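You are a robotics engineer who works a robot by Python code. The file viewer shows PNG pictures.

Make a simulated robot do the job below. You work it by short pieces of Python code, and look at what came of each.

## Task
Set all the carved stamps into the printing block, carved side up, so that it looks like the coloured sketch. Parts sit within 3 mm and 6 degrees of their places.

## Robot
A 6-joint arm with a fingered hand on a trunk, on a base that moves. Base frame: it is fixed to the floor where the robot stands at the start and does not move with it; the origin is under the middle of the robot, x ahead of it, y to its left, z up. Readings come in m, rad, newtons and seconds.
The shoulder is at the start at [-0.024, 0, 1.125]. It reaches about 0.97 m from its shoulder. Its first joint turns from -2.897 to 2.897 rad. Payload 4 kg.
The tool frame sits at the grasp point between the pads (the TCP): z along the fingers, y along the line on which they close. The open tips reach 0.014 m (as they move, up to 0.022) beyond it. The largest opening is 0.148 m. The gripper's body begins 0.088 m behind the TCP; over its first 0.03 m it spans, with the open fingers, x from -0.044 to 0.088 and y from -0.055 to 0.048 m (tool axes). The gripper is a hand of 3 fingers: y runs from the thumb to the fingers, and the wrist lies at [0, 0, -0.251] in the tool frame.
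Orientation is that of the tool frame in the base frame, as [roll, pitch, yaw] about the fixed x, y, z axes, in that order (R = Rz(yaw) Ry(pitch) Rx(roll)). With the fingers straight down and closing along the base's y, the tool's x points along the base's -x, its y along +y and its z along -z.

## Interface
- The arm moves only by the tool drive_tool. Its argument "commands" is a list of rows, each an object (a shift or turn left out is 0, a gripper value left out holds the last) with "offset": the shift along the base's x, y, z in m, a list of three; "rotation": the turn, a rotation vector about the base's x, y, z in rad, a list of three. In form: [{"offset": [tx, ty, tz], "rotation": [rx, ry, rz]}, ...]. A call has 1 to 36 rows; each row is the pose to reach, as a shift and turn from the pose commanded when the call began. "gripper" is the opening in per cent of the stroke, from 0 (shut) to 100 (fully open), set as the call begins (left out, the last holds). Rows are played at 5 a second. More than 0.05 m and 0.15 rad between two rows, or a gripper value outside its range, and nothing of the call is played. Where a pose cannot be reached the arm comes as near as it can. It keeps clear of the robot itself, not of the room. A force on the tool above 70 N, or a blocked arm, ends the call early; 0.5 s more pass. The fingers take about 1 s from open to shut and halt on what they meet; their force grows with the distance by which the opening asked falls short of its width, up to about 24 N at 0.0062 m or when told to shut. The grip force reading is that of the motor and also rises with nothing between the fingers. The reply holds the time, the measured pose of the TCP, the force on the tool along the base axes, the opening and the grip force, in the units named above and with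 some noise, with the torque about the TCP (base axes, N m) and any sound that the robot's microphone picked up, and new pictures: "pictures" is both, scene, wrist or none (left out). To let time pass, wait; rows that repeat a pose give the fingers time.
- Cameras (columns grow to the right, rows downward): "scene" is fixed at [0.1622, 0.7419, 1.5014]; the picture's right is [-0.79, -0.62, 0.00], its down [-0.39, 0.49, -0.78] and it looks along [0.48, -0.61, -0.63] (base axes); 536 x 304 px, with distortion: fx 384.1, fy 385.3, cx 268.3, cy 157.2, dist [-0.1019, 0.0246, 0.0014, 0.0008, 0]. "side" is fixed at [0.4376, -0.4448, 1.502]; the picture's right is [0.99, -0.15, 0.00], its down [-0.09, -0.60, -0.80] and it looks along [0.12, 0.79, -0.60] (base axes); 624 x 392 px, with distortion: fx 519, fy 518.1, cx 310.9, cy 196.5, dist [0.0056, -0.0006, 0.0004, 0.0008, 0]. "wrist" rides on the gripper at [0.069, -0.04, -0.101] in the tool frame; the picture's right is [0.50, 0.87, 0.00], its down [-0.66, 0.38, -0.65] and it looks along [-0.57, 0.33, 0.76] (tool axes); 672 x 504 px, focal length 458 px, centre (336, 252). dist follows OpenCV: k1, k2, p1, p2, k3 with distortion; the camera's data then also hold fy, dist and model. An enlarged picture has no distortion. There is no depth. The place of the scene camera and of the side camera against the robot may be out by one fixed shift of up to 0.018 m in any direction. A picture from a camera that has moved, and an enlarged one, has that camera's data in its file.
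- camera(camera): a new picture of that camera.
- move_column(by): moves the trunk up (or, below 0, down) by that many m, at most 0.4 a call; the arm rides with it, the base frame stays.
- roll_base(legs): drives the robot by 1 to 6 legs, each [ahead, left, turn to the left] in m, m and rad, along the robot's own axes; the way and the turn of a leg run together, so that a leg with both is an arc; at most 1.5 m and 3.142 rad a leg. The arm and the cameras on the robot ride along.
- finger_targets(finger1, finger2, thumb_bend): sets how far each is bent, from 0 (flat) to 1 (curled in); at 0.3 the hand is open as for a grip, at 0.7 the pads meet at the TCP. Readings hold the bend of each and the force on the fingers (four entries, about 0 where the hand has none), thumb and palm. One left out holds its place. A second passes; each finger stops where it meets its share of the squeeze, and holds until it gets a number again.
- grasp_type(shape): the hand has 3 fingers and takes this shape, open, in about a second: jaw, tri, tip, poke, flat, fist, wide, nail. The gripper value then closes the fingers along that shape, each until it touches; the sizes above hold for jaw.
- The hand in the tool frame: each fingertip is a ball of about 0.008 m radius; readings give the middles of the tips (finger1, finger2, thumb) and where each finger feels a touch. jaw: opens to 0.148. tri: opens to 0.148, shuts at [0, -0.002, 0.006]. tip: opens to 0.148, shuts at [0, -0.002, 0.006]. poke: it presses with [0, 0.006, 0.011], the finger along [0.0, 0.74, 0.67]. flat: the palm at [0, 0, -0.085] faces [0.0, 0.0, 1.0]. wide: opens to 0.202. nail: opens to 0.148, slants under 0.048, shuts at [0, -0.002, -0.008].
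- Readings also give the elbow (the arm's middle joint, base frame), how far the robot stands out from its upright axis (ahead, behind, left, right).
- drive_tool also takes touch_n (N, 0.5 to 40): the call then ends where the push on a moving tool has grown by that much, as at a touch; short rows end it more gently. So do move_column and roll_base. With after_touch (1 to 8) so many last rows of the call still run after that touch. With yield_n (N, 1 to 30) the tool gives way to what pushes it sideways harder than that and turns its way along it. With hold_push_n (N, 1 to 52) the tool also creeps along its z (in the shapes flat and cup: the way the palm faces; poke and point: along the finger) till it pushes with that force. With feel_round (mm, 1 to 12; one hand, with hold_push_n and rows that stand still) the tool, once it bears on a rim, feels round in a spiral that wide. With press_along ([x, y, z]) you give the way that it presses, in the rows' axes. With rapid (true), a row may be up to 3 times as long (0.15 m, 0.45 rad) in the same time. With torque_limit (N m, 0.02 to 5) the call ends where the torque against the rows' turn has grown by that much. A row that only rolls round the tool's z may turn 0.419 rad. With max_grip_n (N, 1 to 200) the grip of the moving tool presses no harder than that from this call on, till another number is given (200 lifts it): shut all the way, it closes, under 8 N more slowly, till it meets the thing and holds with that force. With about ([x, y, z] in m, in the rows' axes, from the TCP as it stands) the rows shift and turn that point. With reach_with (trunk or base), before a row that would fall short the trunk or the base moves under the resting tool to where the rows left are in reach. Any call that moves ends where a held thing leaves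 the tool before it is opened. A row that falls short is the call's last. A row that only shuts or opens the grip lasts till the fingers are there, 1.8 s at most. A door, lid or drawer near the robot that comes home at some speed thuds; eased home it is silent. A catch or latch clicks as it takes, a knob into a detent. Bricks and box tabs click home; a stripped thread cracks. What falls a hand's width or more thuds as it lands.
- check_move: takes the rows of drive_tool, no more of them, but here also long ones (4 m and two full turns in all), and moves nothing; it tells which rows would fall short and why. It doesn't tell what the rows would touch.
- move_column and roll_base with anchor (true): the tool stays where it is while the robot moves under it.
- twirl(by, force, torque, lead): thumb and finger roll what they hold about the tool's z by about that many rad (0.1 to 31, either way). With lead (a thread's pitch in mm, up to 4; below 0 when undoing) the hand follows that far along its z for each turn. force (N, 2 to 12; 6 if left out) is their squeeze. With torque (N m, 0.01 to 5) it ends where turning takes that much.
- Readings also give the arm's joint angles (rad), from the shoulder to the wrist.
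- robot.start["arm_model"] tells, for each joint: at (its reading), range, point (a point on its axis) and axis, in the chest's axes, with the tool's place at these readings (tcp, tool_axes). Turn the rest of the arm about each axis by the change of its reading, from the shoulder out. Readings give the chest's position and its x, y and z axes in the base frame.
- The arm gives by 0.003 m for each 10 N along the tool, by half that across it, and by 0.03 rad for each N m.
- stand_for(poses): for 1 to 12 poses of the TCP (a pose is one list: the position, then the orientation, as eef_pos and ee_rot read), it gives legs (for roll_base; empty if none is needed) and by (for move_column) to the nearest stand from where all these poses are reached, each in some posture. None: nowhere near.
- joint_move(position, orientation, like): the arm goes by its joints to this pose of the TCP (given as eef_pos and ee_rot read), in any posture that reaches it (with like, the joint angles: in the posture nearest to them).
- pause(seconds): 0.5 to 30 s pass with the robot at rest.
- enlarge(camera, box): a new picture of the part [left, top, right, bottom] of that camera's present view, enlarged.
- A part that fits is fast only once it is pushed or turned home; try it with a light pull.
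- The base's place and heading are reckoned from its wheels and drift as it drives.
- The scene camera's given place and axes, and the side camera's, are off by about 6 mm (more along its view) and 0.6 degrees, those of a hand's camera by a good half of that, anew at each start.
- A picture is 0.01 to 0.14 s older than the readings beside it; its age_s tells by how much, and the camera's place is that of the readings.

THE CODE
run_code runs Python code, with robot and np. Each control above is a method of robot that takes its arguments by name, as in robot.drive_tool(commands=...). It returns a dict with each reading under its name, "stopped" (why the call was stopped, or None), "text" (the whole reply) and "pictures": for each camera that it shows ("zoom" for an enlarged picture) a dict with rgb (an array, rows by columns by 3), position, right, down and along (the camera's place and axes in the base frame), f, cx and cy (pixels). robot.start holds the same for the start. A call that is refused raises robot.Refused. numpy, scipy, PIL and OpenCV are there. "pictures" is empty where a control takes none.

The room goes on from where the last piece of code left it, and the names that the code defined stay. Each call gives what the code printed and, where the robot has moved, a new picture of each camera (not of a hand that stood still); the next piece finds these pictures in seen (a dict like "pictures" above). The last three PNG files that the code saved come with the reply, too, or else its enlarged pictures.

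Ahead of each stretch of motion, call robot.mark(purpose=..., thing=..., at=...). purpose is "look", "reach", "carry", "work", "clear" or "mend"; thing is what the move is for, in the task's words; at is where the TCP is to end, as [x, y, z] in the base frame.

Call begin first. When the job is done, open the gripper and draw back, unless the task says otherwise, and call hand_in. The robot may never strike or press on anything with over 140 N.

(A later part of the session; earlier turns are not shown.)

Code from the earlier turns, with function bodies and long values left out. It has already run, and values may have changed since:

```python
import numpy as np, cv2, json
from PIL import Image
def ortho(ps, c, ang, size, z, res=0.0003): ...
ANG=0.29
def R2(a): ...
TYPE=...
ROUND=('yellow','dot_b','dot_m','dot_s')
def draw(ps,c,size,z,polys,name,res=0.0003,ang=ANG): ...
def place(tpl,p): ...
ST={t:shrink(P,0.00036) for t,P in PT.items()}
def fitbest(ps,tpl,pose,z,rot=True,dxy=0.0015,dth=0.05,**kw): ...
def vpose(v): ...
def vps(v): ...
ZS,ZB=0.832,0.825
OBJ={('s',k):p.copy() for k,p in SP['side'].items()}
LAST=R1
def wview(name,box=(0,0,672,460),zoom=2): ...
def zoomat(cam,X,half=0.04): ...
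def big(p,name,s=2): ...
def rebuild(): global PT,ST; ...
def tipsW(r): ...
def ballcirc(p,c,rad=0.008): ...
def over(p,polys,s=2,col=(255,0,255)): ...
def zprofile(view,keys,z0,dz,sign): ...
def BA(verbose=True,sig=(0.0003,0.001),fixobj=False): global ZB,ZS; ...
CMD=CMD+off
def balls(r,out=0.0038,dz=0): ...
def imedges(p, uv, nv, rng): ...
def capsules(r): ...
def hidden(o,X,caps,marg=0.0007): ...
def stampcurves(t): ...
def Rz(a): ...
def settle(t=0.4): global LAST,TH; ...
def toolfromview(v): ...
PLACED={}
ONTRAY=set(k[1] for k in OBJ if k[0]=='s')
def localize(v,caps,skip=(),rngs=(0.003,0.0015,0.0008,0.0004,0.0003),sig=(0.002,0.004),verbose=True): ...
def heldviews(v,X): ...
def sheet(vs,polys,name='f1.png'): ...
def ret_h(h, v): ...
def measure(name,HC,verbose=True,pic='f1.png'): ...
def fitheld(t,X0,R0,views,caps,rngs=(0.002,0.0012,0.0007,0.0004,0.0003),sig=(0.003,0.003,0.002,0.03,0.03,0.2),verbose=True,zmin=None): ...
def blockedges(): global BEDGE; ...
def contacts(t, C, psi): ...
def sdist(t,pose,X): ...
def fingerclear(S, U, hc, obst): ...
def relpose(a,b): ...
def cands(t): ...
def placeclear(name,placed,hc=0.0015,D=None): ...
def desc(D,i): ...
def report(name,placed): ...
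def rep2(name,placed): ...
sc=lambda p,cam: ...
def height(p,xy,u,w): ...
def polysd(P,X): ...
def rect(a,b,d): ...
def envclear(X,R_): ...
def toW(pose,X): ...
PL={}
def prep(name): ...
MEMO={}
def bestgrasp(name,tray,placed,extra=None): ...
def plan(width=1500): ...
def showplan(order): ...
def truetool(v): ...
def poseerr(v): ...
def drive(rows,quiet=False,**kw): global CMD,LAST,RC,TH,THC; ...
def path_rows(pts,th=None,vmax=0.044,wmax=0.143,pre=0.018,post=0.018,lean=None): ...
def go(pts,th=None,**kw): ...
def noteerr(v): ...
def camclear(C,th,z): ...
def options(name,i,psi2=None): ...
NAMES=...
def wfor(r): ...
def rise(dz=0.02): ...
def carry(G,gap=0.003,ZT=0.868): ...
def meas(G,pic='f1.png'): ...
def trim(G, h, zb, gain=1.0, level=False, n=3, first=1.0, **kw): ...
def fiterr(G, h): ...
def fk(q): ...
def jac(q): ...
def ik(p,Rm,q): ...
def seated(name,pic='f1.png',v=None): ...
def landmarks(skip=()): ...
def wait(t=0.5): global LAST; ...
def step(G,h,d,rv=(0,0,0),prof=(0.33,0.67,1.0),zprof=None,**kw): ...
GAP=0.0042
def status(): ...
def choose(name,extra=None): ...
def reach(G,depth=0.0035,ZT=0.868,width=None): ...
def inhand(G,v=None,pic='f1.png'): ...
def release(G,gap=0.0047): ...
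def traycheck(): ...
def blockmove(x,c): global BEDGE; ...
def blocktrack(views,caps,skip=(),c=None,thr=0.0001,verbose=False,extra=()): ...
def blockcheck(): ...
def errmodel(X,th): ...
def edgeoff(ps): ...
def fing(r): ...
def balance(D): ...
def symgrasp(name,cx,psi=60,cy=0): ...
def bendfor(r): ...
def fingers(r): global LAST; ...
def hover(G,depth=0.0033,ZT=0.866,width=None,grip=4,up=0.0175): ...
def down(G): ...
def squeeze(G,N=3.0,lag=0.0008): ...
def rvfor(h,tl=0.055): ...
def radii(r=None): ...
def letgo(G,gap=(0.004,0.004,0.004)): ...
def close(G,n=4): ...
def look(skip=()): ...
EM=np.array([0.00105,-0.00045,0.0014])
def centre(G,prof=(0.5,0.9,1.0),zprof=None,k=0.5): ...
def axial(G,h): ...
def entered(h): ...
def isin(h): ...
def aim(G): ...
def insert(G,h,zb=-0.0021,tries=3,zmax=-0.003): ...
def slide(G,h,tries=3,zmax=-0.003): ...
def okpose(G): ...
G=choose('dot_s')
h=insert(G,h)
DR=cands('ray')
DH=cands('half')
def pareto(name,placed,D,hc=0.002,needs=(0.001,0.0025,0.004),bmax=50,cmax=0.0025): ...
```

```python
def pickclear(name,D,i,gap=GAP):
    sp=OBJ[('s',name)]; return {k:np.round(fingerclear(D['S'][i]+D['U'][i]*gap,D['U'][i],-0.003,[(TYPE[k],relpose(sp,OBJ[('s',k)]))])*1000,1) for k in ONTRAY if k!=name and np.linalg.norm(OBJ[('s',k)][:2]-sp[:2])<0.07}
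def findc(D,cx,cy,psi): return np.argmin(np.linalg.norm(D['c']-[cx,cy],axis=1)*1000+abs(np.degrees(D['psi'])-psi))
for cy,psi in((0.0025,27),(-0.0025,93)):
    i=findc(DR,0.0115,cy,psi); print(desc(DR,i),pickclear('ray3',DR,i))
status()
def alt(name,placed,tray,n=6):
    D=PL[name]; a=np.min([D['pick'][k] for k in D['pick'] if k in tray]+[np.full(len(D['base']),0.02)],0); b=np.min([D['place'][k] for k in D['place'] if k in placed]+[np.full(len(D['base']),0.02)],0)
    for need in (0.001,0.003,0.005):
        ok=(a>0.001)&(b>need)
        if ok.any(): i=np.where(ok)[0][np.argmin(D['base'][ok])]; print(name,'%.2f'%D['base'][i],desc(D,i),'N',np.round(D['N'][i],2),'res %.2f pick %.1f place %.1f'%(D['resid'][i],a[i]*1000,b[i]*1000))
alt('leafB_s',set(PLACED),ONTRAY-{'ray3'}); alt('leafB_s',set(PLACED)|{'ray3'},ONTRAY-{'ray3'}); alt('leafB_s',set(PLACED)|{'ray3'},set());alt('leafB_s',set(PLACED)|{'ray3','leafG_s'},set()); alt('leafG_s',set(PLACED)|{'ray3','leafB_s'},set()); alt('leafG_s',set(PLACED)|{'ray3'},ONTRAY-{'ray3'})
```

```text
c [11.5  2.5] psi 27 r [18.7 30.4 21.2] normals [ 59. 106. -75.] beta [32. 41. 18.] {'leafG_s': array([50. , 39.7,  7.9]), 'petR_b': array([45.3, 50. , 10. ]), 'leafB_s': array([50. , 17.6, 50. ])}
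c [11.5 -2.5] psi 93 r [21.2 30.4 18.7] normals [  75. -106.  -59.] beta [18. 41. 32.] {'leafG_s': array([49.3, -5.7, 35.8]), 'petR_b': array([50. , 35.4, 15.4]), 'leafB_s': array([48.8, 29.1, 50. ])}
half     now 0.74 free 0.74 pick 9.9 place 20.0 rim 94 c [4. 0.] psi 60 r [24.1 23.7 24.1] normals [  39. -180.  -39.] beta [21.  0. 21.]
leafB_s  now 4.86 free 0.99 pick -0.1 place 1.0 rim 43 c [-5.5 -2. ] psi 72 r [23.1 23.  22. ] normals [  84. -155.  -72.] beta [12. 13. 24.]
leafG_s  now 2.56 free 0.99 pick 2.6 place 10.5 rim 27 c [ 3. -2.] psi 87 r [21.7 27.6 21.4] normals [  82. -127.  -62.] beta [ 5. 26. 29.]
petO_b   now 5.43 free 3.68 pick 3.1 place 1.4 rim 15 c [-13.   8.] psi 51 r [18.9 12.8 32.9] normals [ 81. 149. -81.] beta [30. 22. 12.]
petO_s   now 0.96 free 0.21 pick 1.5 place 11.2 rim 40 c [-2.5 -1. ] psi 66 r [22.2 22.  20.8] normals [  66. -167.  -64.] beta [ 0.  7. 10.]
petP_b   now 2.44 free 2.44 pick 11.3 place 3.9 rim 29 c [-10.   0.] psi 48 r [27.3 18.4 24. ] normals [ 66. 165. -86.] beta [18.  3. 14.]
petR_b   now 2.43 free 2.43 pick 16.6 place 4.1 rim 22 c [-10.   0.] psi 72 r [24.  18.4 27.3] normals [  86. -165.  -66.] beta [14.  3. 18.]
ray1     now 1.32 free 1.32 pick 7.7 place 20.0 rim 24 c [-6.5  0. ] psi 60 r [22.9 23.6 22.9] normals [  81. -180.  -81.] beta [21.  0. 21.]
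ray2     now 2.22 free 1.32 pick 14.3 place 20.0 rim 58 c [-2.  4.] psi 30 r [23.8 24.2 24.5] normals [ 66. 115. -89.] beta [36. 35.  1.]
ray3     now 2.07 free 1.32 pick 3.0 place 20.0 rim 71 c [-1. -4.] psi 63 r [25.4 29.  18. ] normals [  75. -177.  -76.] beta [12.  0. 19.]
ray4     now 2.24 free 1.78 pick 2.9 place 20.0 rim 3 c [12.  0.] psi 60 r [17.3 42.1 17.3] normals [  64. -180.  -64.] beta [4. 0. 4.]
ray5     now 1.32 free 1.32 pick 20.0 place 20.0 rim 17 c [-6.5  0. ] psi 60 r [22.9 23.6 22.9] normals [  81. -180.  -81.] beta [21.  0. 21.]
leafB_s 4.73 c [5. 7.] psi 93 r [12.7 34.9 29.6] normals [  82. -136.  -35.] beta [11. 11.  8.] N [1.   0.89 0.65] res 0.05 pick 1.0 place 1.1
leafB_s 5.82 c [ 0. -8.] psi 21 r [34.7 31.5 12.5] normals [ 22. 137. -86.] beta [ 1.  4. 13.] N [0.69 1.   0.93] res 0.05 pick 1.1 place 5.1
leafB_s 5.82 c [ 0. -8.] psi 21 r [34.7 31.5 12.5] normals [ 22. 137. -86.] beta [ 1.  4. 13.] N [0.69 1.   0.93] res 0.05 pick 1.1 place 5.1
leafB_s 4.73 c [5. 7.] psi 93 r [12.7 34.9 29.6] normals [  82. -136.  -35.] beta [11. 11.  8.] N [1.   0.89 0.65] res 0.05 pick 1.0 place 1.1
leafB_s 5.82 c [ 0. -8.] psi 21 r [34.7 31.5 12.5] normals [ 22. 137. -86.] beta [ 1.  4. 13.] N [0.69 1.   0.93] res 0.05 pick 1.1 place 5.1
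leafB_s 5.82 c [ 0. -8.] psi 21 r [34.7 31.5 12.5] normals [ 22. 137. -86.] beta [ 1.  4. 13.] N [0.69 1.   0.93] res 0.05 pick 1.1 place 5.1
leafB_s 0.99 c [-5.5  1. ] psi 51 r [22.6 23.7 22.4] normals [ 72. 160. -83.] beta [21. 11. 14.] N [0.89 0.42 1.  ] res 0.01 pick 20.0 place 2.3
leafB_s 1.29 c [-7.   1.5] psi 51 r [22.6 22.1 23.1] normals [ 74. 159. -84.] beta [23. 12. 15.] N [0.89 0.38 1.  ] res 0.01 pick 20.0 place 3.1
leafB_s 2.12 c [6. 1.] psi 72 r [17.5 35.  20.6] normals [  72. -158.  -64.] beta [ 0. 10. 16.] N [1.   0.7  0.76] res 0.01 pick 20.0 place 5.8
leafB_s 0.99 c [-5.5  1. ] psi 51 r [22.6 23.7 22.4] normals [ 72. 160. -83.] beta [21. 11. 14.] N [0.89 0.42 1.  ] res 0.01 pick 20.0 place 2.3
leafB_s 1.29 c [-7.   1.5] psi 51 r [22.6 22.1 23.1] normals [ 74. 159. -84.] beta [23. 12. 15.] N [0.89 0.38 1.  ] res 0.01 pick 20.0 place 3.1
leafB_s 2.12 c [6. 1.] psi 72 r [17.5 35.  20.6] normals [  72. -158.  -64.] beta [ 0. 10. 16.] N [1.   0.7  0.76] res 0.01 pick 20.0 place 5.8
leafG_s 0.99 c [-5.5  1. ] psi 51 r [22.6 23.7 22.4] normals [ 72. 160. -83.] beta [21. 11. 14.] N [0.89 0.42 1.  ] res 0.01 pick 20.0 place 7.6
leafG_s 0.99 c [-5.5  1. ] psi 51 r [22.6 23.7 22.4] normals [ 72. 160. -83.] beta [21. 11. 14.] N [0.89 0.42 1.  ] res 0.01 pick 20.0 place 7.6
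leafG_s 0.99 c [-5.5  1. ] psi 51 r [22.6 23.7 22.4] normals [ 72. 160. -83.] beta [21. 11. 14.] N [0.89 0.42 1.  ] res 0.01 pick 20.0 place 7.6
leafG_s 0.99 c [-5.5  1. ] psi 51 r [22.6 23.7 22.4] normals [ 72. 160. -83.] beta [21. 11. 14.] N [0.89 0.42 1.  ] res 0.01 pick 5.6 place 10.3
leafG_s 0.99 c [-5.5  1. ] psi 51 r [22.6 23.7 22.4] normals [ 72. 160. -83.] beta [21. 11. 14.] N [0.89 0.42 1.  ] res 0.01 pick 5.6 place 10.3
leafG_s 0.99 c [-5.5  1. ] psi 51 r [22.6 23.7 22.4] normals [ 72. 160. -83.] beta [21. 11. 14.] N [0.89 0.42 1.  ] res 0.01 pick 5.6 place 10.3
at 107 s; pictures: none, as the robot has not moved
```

```python
def mkG(name,D,i,js=(0,1,2),gap=None):
    old=PL[name]; PL[name]=D
    try: op=[o for o in options(name,i) if o['j'] in js]
    finally: PL[name]=old
    G=op[0]; j=G['j']; ix=[(j+2)%3,(j+1)%3,j]; G['N']=D['N'][i][ix]; G['beta']=D['beta'][i][ix]; G['gap']=gap or GAP+0.001; G['c']=D['c'][i]; G['ix']=ix
    print('  chosen j',j,desc(D,i)); return G
G=mkG('ray3',DR,findc(DR,0.0115,0.0025,27),js=(2,))
rise(); v=hover(G,depth=0.0036,grip=1.5); fingers(G['r']+G['gap']-0.0006); v=down(G); print(fing(LAST)); okpose(G)
fingers(G['r']-0.003); print(LAST['bend'],LAST['finger_force']); h=inhand(G)
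```

```text
j 2 t1 0.85 t2 0.24 camclear 0.058 cost 1.91 r [30.4 18.7 21.2]
  j 1 t1 -1.24 t2 -1.86 camclear 0.137 cost 2.31 r [18.7 21.2 30.4]
  chosen j 2 c [11.5  2.5] psi 27 r [18.7 30.4 21.2] normals [ 59. 106. -75.] beta [32. 41. 18.]
t 111.1 pos [0.758  0.1429 0.8399] th 0.8496 tilt [-0.0049  0.0029] F [-0.3, 1.0, 0.6] w 0.0328 ff 0.1 [0.0, 0.0, 0.0, 0.0, 0.1, 0.0] stop None
  hand err mm [1.33 1.42 0.81] mrad [4.8 5.2 0.6]
  off from grasp pose mm [-0.17  0.84 17.45] (496, 563)
  t 112.1 fingers asked [35.  23.3 25.8] rad [30.9 25.1 27. ] tan [1.  0.1 0.3] z [5.9 5.2 6.3] F [0.1 0.  0.1] F [0.2, -0.7, -1.2] 
t 113.2 pos [0.7568 0.1404 0.8243] th 0.8486 tilt [-0.0026  0.001 ] F [0.4, 0.1, -0.4] w 0.0307 ff 0.0 [0.0, 0.0, 0.0, 0.1, 0.0, 0.0] stop None
  off from grasp pose mm [-1.23 -0.81 -0.15] err [ 0.06 -0.02  0.82] (452, 519)
rad [33. 25. 27.] tan [-0.1 -0.5  0.3] z [5.9 5.8 6.3] F [0. 0. 0.]
  t 114.5 fingers asked [27.4 15.7 18.2] rad [29.8 22.4 23.6] tan [ 0.  -0.  -0.6] z [6.  6.9 6.1] F [0.1 0.1 0. ] F [0.8, -0.4, 0.2] 
[0.6, 0.64, 0.63] 0.0
  in hand: moved mm [ 0.62 -0.13  0.15] yaw 1.15 tilt [-0.2   0.16] tool [ 9.68 -3.98  2.31] ['170/187', '181/233', '153/223']
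at 114 s; pictures: scene, wrist, side, f1.png
```

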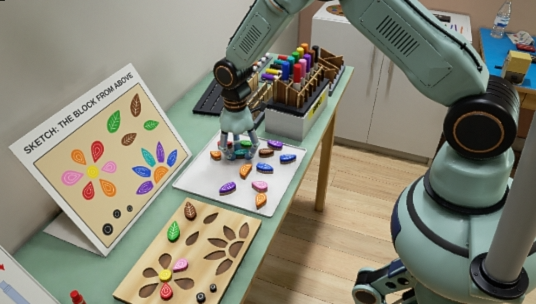

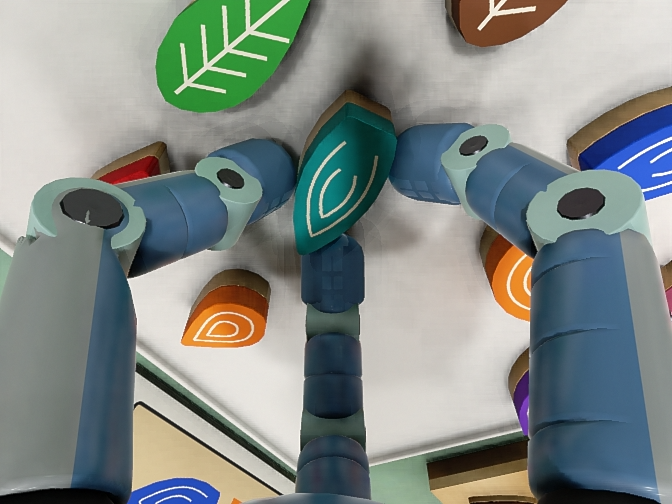

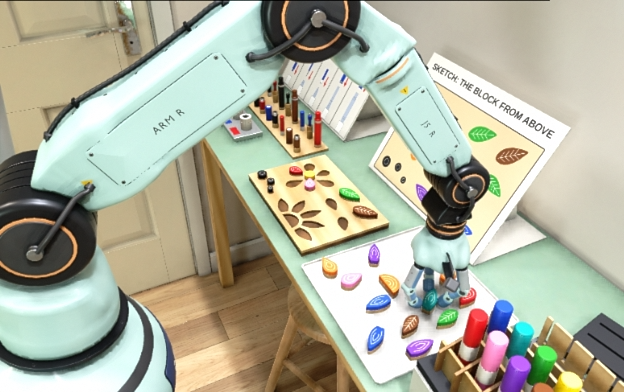

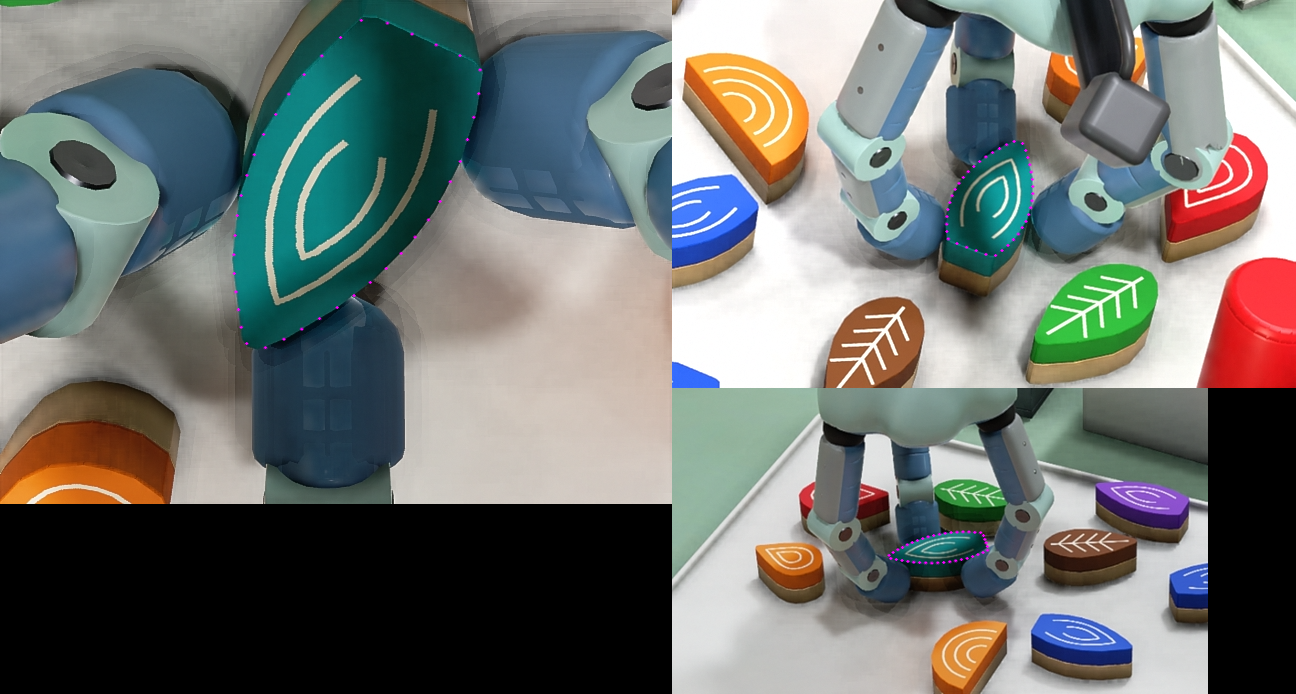

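```python
wait(1.0); print(fing(LAST),LAST['bend'],LAST['finger_force']); h=inhand(G)
```

```text
rad [28.6 22.  23.6] tan [ 0.8 -0.1 -0.6] z [6.2 5.9 6.1] F [0.7 0.3 0.9] touch(rad,tan,z) [[-6.2, -4.7, 0.0], [-6.5, 4.2, 2.0], [-6.4, 3.2, 0.1]] [0.61, 0.65, 0.64] 1.1
  in hand: moved mm [ 1.21 -0.38  0.3 ] yaw 1.96 tilt [ 0.89 -0.3 ] tool [ 9.5  -4.58  2.22] ['156/172', '183/223', '151/220']
at 115 s; pictures: scene, wrist, side, f1.png
```

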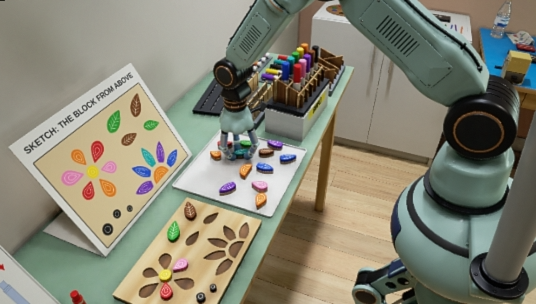

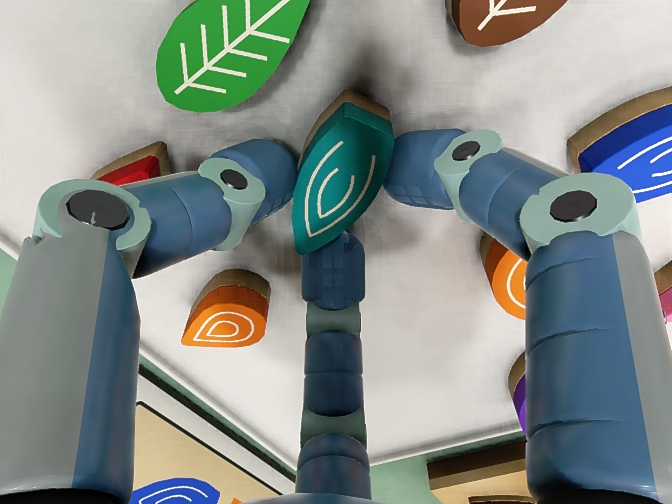

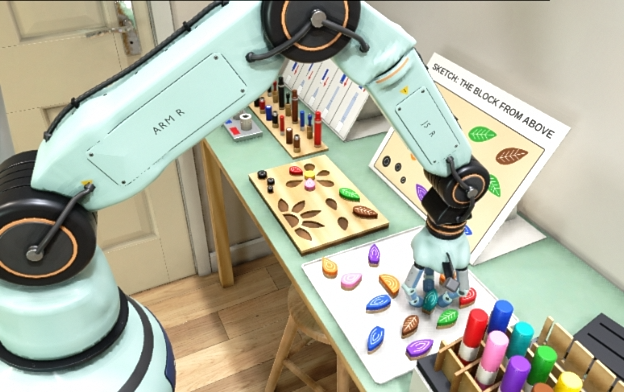

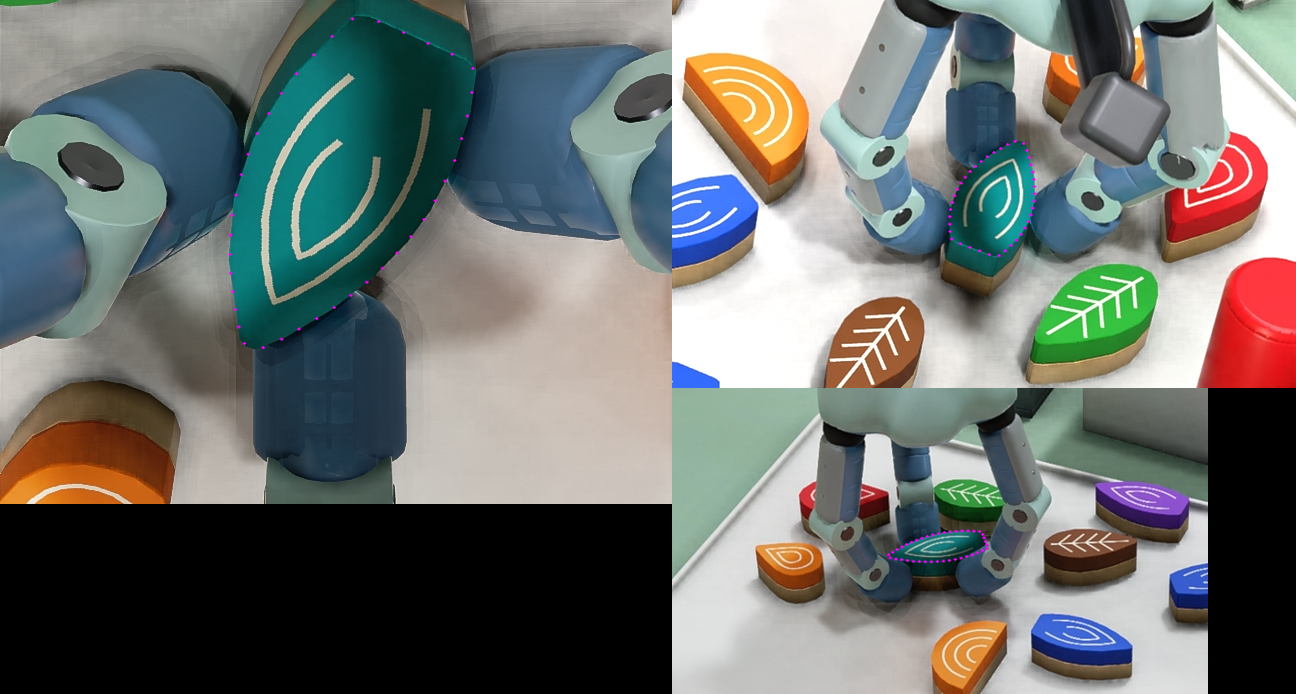

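```python
robot.mark(purpose='carry',thing=NAMES['ray3'],at=[*OBJ[('p','ray3')][:2].tolist(),0.836])
drive([{'offset':[0,0,0]}],max_grip_n=3)
fingers([0.0245,0.0157,0.0182]); print(LAST['bend'],LAST['finger_force']); h=inhand(G)
def heldnow(G,pic='f1.png'):
    name=G['name']; v=look(skip=(name,)); o,Rm=vpose(v); HC=G['HC']; Xh=o+Rm@HC['X']; vs=heldviews(v,Xh)
    h=fitheld(TYPE[name],Xh,Rm@HC['R'],vs,capsules(LAST),verbose=False,zmin=0,sig=(0.003,0.003,0.002,0.06,0.06,0.2)); h['HC']=ret_h(h,v); ot,Rt=truetool(v); G['HT']=dict(X=(h['X']-ot)@Rt,R=Rt.T@h['R']); G['HC']=h['HC']
    print('  slip (stamp axes) mm',np.round((Rm@(h['HC']['X']-HC['X']))@h['R']*1000,2),'z over tray %.1f'%((h['X'][2]-ZS)*1000),'tilt',np.round(np.degrees(h['R'][:2,2]),2),h['inl'])
    if pic: sheet(vs,[h['Xw'][:160:4]],pic)
    return h
drive([{'offset':[0,0,0.002*i]} for i in(1,2,3)]); print(fing(LAST)); h=heldnow(G)
```

```text
t 116.2 pos [0.7569 0.1405 0.8247] th 0.8486 tilt [-0.0013  0.0025] F [0.6, -0.3, 1.0] w 0.0235 ff 2.2 [0.9, 0.9, 0.0, 0.0, 1.6, 0.0] stop None
  t 117.3 fingers asked [24.5 15.7 18.2] rad [24.7 16.3 18.7] tan [ 0.3 -0.3  0.6] z [5.6 6.5 6.3] F [0.1 0.  0. ] F [0.1, -0.8, 0.1] 
[0.63, 0.67, 0.67] 0.1
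  in hand: moved mm [-0.39 -1.91  1.47] yaw 4.15 tilt [0.78 0.27] tool [11.7  -4.38  1.04] ['22/33', '40/87', '48/115']
t 118.1 pos [0.7576 0.1413 0.8289] th 0.8486 tilt [-0.0013  0.0025] F [-0.5, 0.2, 0.1] w 0.0165 ff 0.0 [0.0, 0.1, 0.1, 0.1, 0.0, 0.0] stop None
rad [24.7 16.3 18.7] tan [ 0.3 -0.3  0.6] z [5.6 6.5 6.3] F [0.  0.1 0. ]
  slip (stamp axes) mm [ 0.01  0.2  -0.34] z over tray 6.3 tilt [-2.32  0.08] ['16/20', '46/105', '30/81']
at 118 s; pictures: scene, wrist, side, f1.png
```

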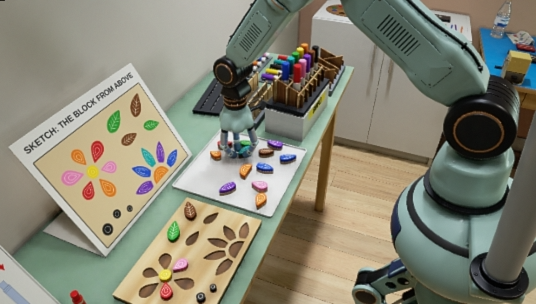

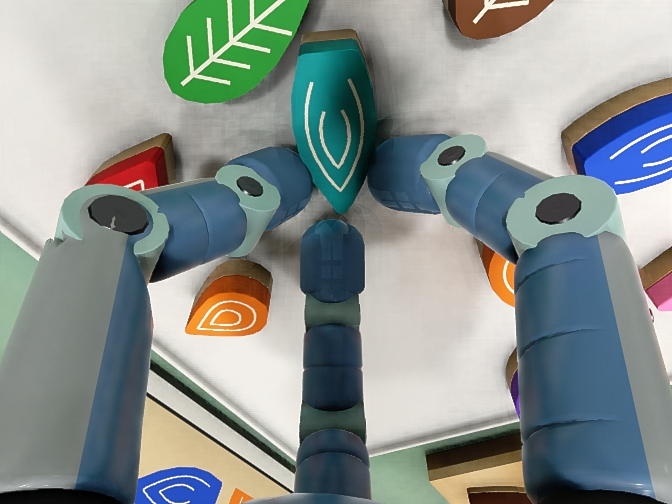

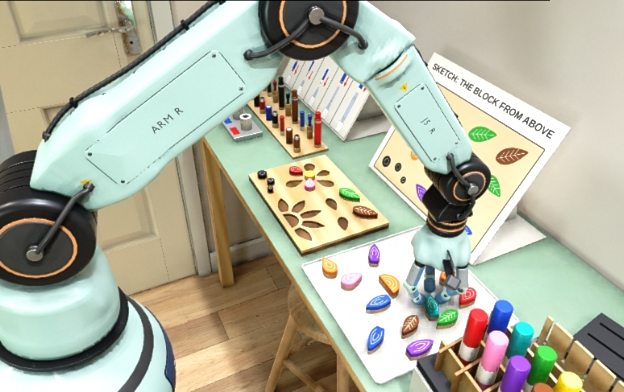

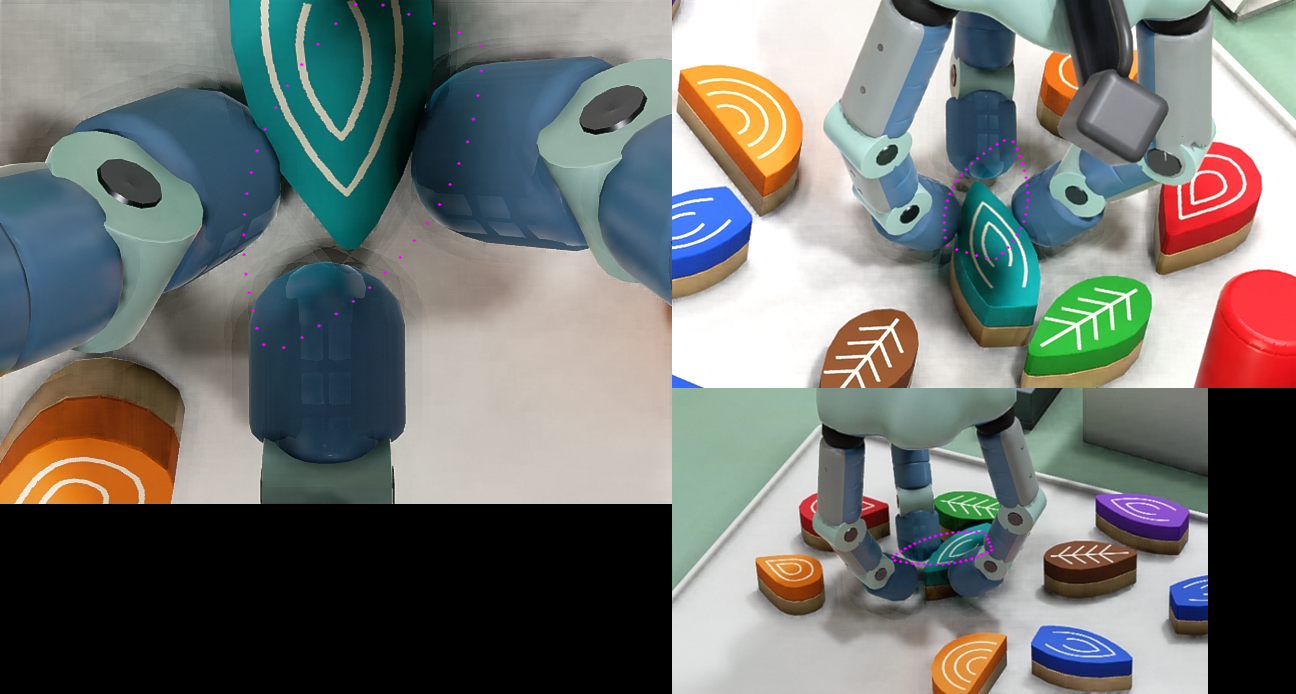

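```python
robot.mark(purpose='mend',thing=NAMES['ray3'],at=(CMD+[0,0,0.035]).tolist())
rise(0.036)
zs=zoomat('side',np.r_[OBJ[('s','ray3')][:2],ZS],0.06)
v=look(skip=('ray3',)); ps=vps(v)
im=draw(ps,OBJ[('s','ray3')][:2],(0.15,0.15),ZS,[place(ST[TYPE[k]],OBJ[('s',k)]) for k in ONTRAY],None,res=0.00025)
im2=draw([zs],OBJ[('s','ray3')][:2],(0.15,0.15),ZS,[place(ST[TYPE[k]],OBJ[('s',k)]) for k in ONTRAY],None,res=0.00025)
Image.fromarray(np.hstack([im,im2])).save('f1.png')
```

```text
at 119 s; pictures: scene, wrist, side, f1.png
```

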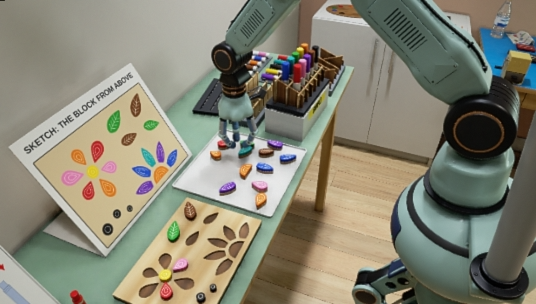

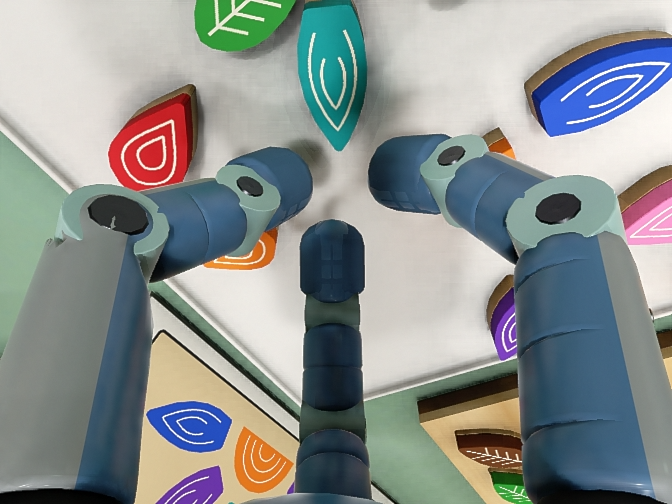

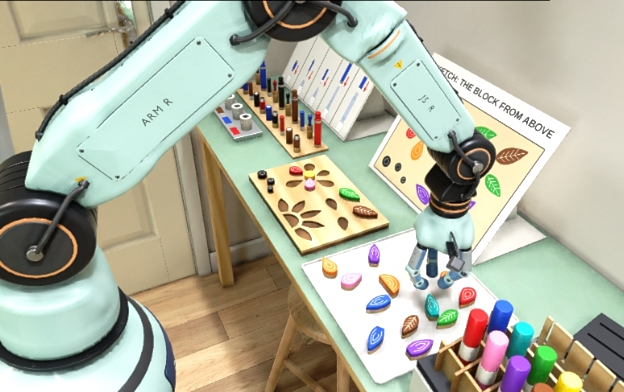

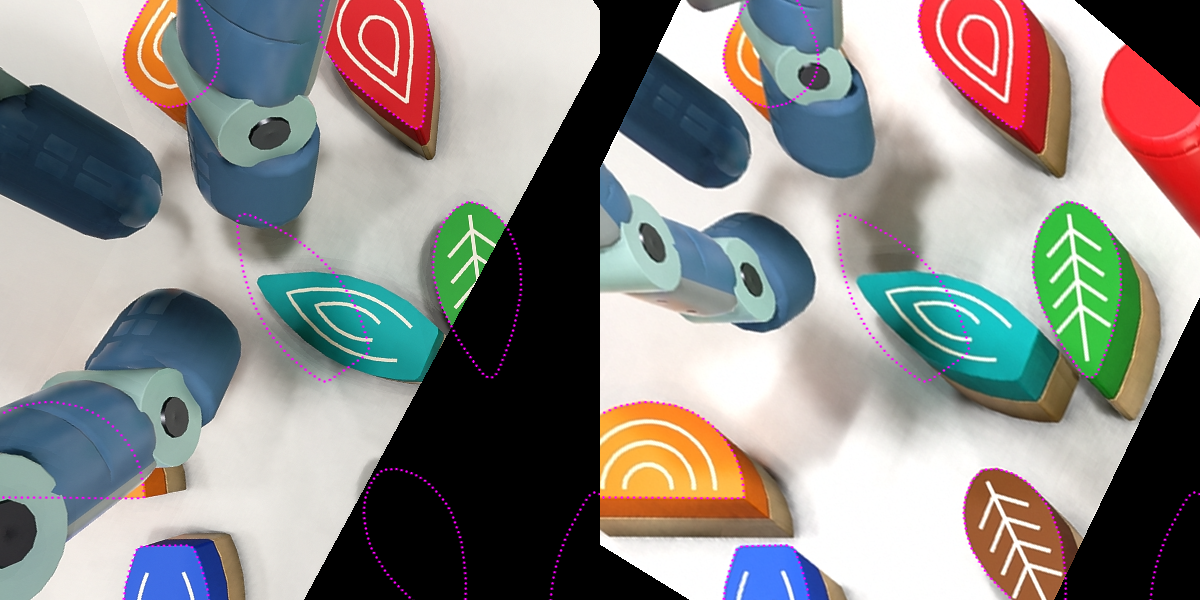

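```python
_,w_=ortho([zs],OBJ[('s','ray3')][:2],ANG,(0.15,0.15),ZS,0.00025)
tip=w_(257,279); base=w_(430,358); a=np.arctan2(*(tip-base)[::-1]); c=tip-ST['ray'][:,0].max()*np.array([np.cos(a),np.sin(a)])
q,d,e,n=fitbest([zs],ST['ray'],[*c,a],ZS); print(q,np.degrees(q[2]),d,n); OBJ[('s','ray3')]=q
for k in('petO_s','leafG_s','leafB_s','ray3','petR_b'):
    D=prep(k); balance(D); D['base0']=D['base'].copy(); D['base']=D['base0']+D['resid']*6+np.maximum(0.45-D['N'].min(1),0)*4
MEMO.clear()
G=choose('petO_s')
robot.mark(purpose='reach',thing=NAMES['petO_s'],at=[*G['C1'].tolist(),0.826])
LAST=robot.grasp_type(shape='nail'); print(fing(LAST),LAST['width'])
v=hover(G,width=0.033,grip=4); print(fing(LAST),LAST['bend'])
X=truetool(v)[0]; vs=heldviews(v,X); tw=X+np.array(LAST['fingertips'])@truetool(v)[1].T
for p,n in zip(vs,('f1.png','f2.png','f3.png')): Image.fromarray(over(p,[ballcirc(p,c) for c in tw])).save(n)
```

```text
[0.7535 0.1169 1.4417] 82.60370816028806 5.379237319369009e-05 156
petO_s 0.96 c [-2.5 -1. ] psi 66 r [22.2 22.  20.8] normals [  66. -167.  -64.] beta [ 0.  7. 10.] pick 1.5 place 11.2
  j 2 t1 0.88 t2 -2.13 camclear 0.033 cost 4.19 r [22.  22.2 20.8]
  j 1 t1 -1.21 t2 2.06 camclear 0.101 cost 6.05 r [22.2 20.8 22. ]
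  j 0 t1 -3.31 t2 -0.04 camclear 0.031 cost 7.73 r [20.8 22.  22.2]
rad [86.  83.5 85. ] tan [ 0.7 -0.2 -0.7] z [6.2 7.3 6.1] F [0.  0.  0.1] 0.1405
t 121.7 pos [0.8019 0.1784 0.8406] th 0.8836 tilt [ 0.0028 -0.0023] F [-0.9, -0.4, -0.3] w 0.0701 ff 0.0 [0.0, 0.0, 0.1, 0.0, 0.1, 0.0] stop None
  hand err mm [0.55 0.76 1.3 ] mrad [-2.1 -3.3  2.7]
  off from grasp pose mm [-0.91  0.01 17.85] (238, 295)
rad [40.4 37.9 52.4] tan [ 0.4  0.5 -0.1] z [-1.9 -4.6  6.8] F [0.  0.  0.1] [0.56, 0.58, 0.48]
at 122 s; pictures: scene, wrist, side, f1.png, f2.png, f3.png
```

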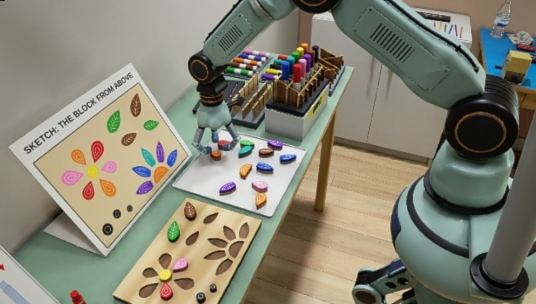

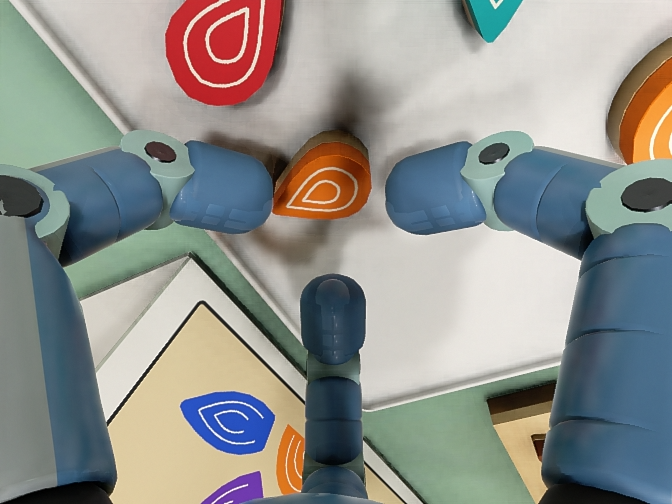

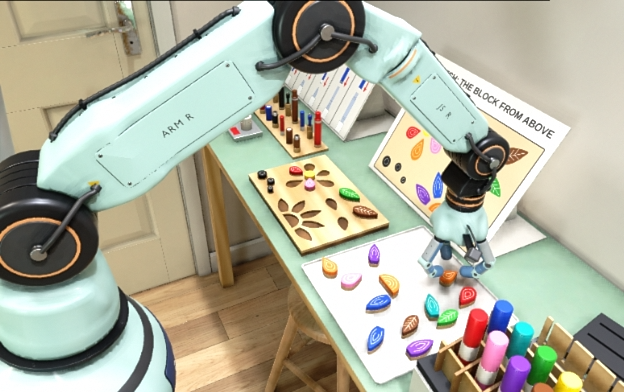

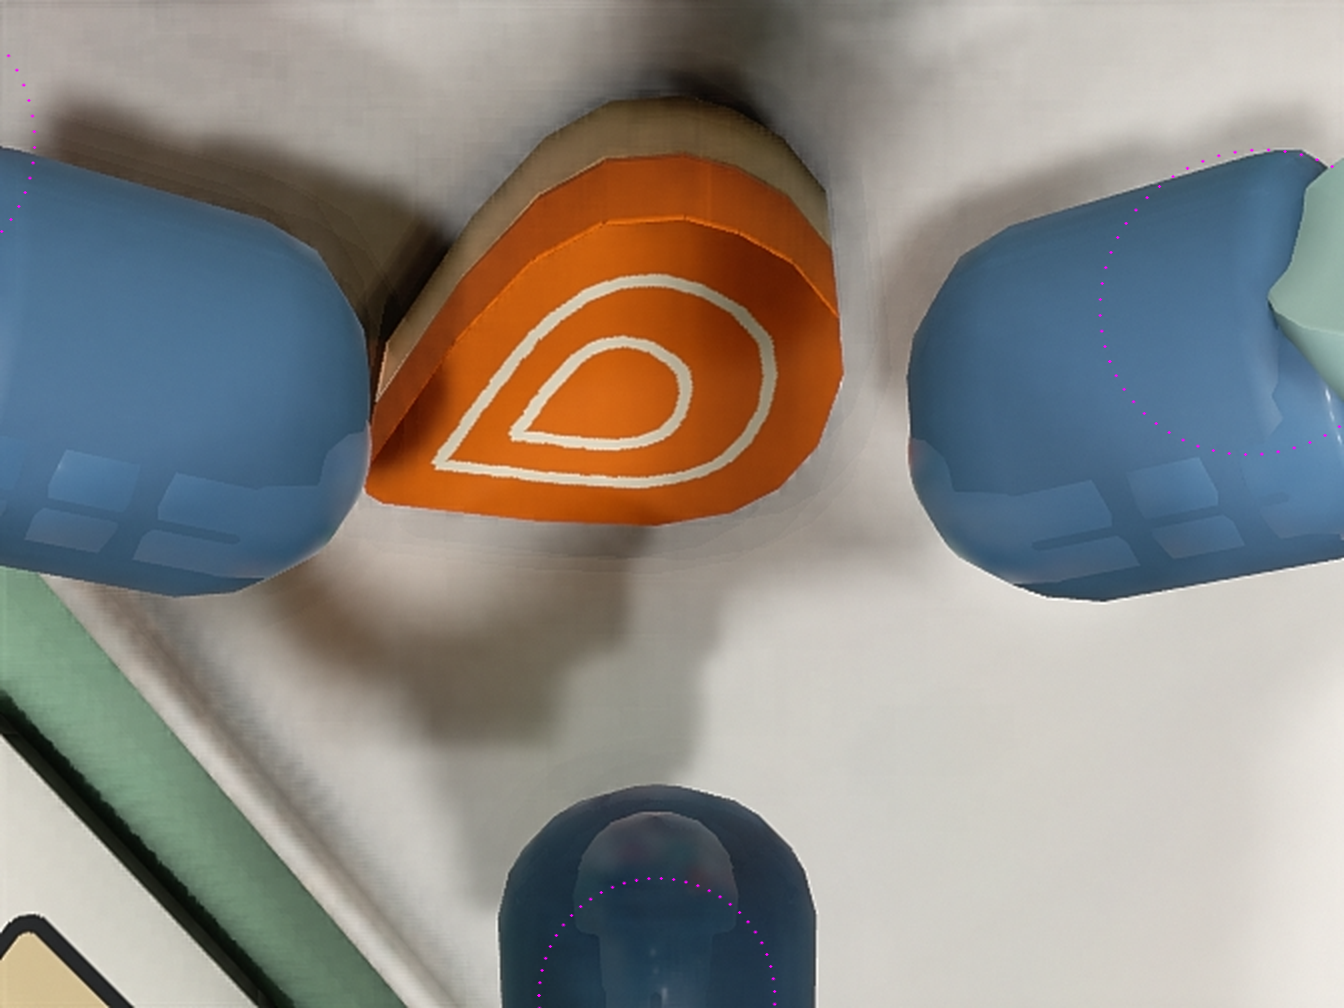

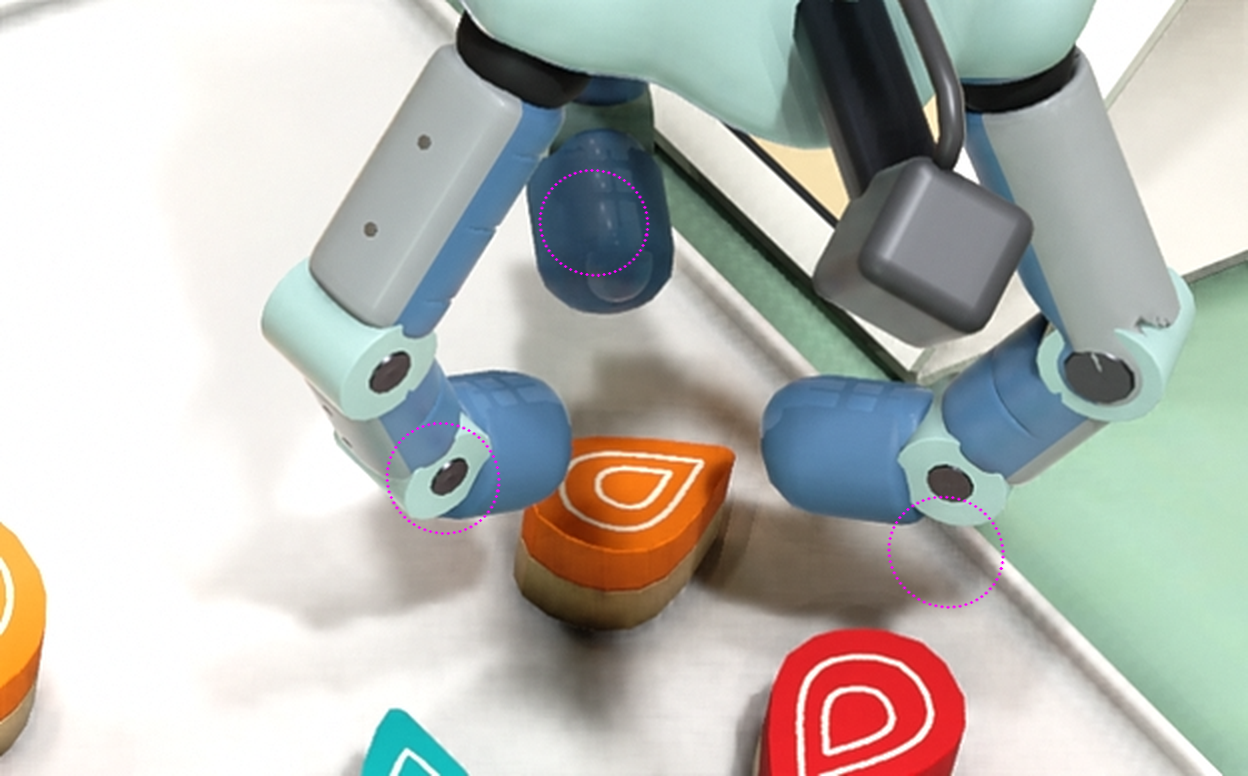

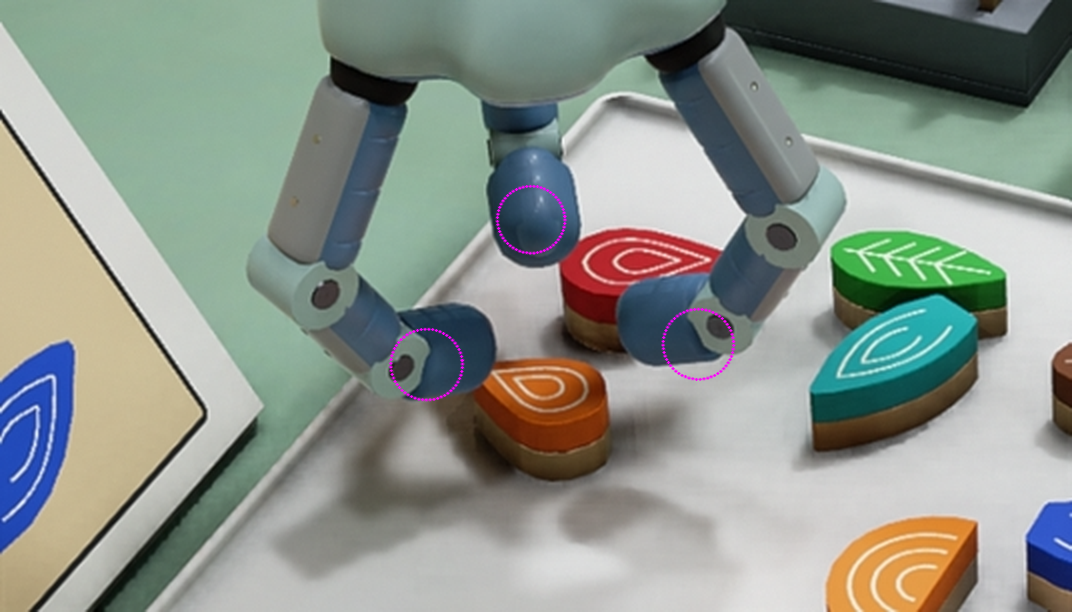

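```python
import inspect
for c in ('side','scene','wrist'):
    Image.fromarray(robot.camera(camera=c)['pictures'][c]['rgb']).save('c_%s.png'%c)
```

```text
at 122 s; pictures: c_side.png, c_scene.png, c_wrist.png
```

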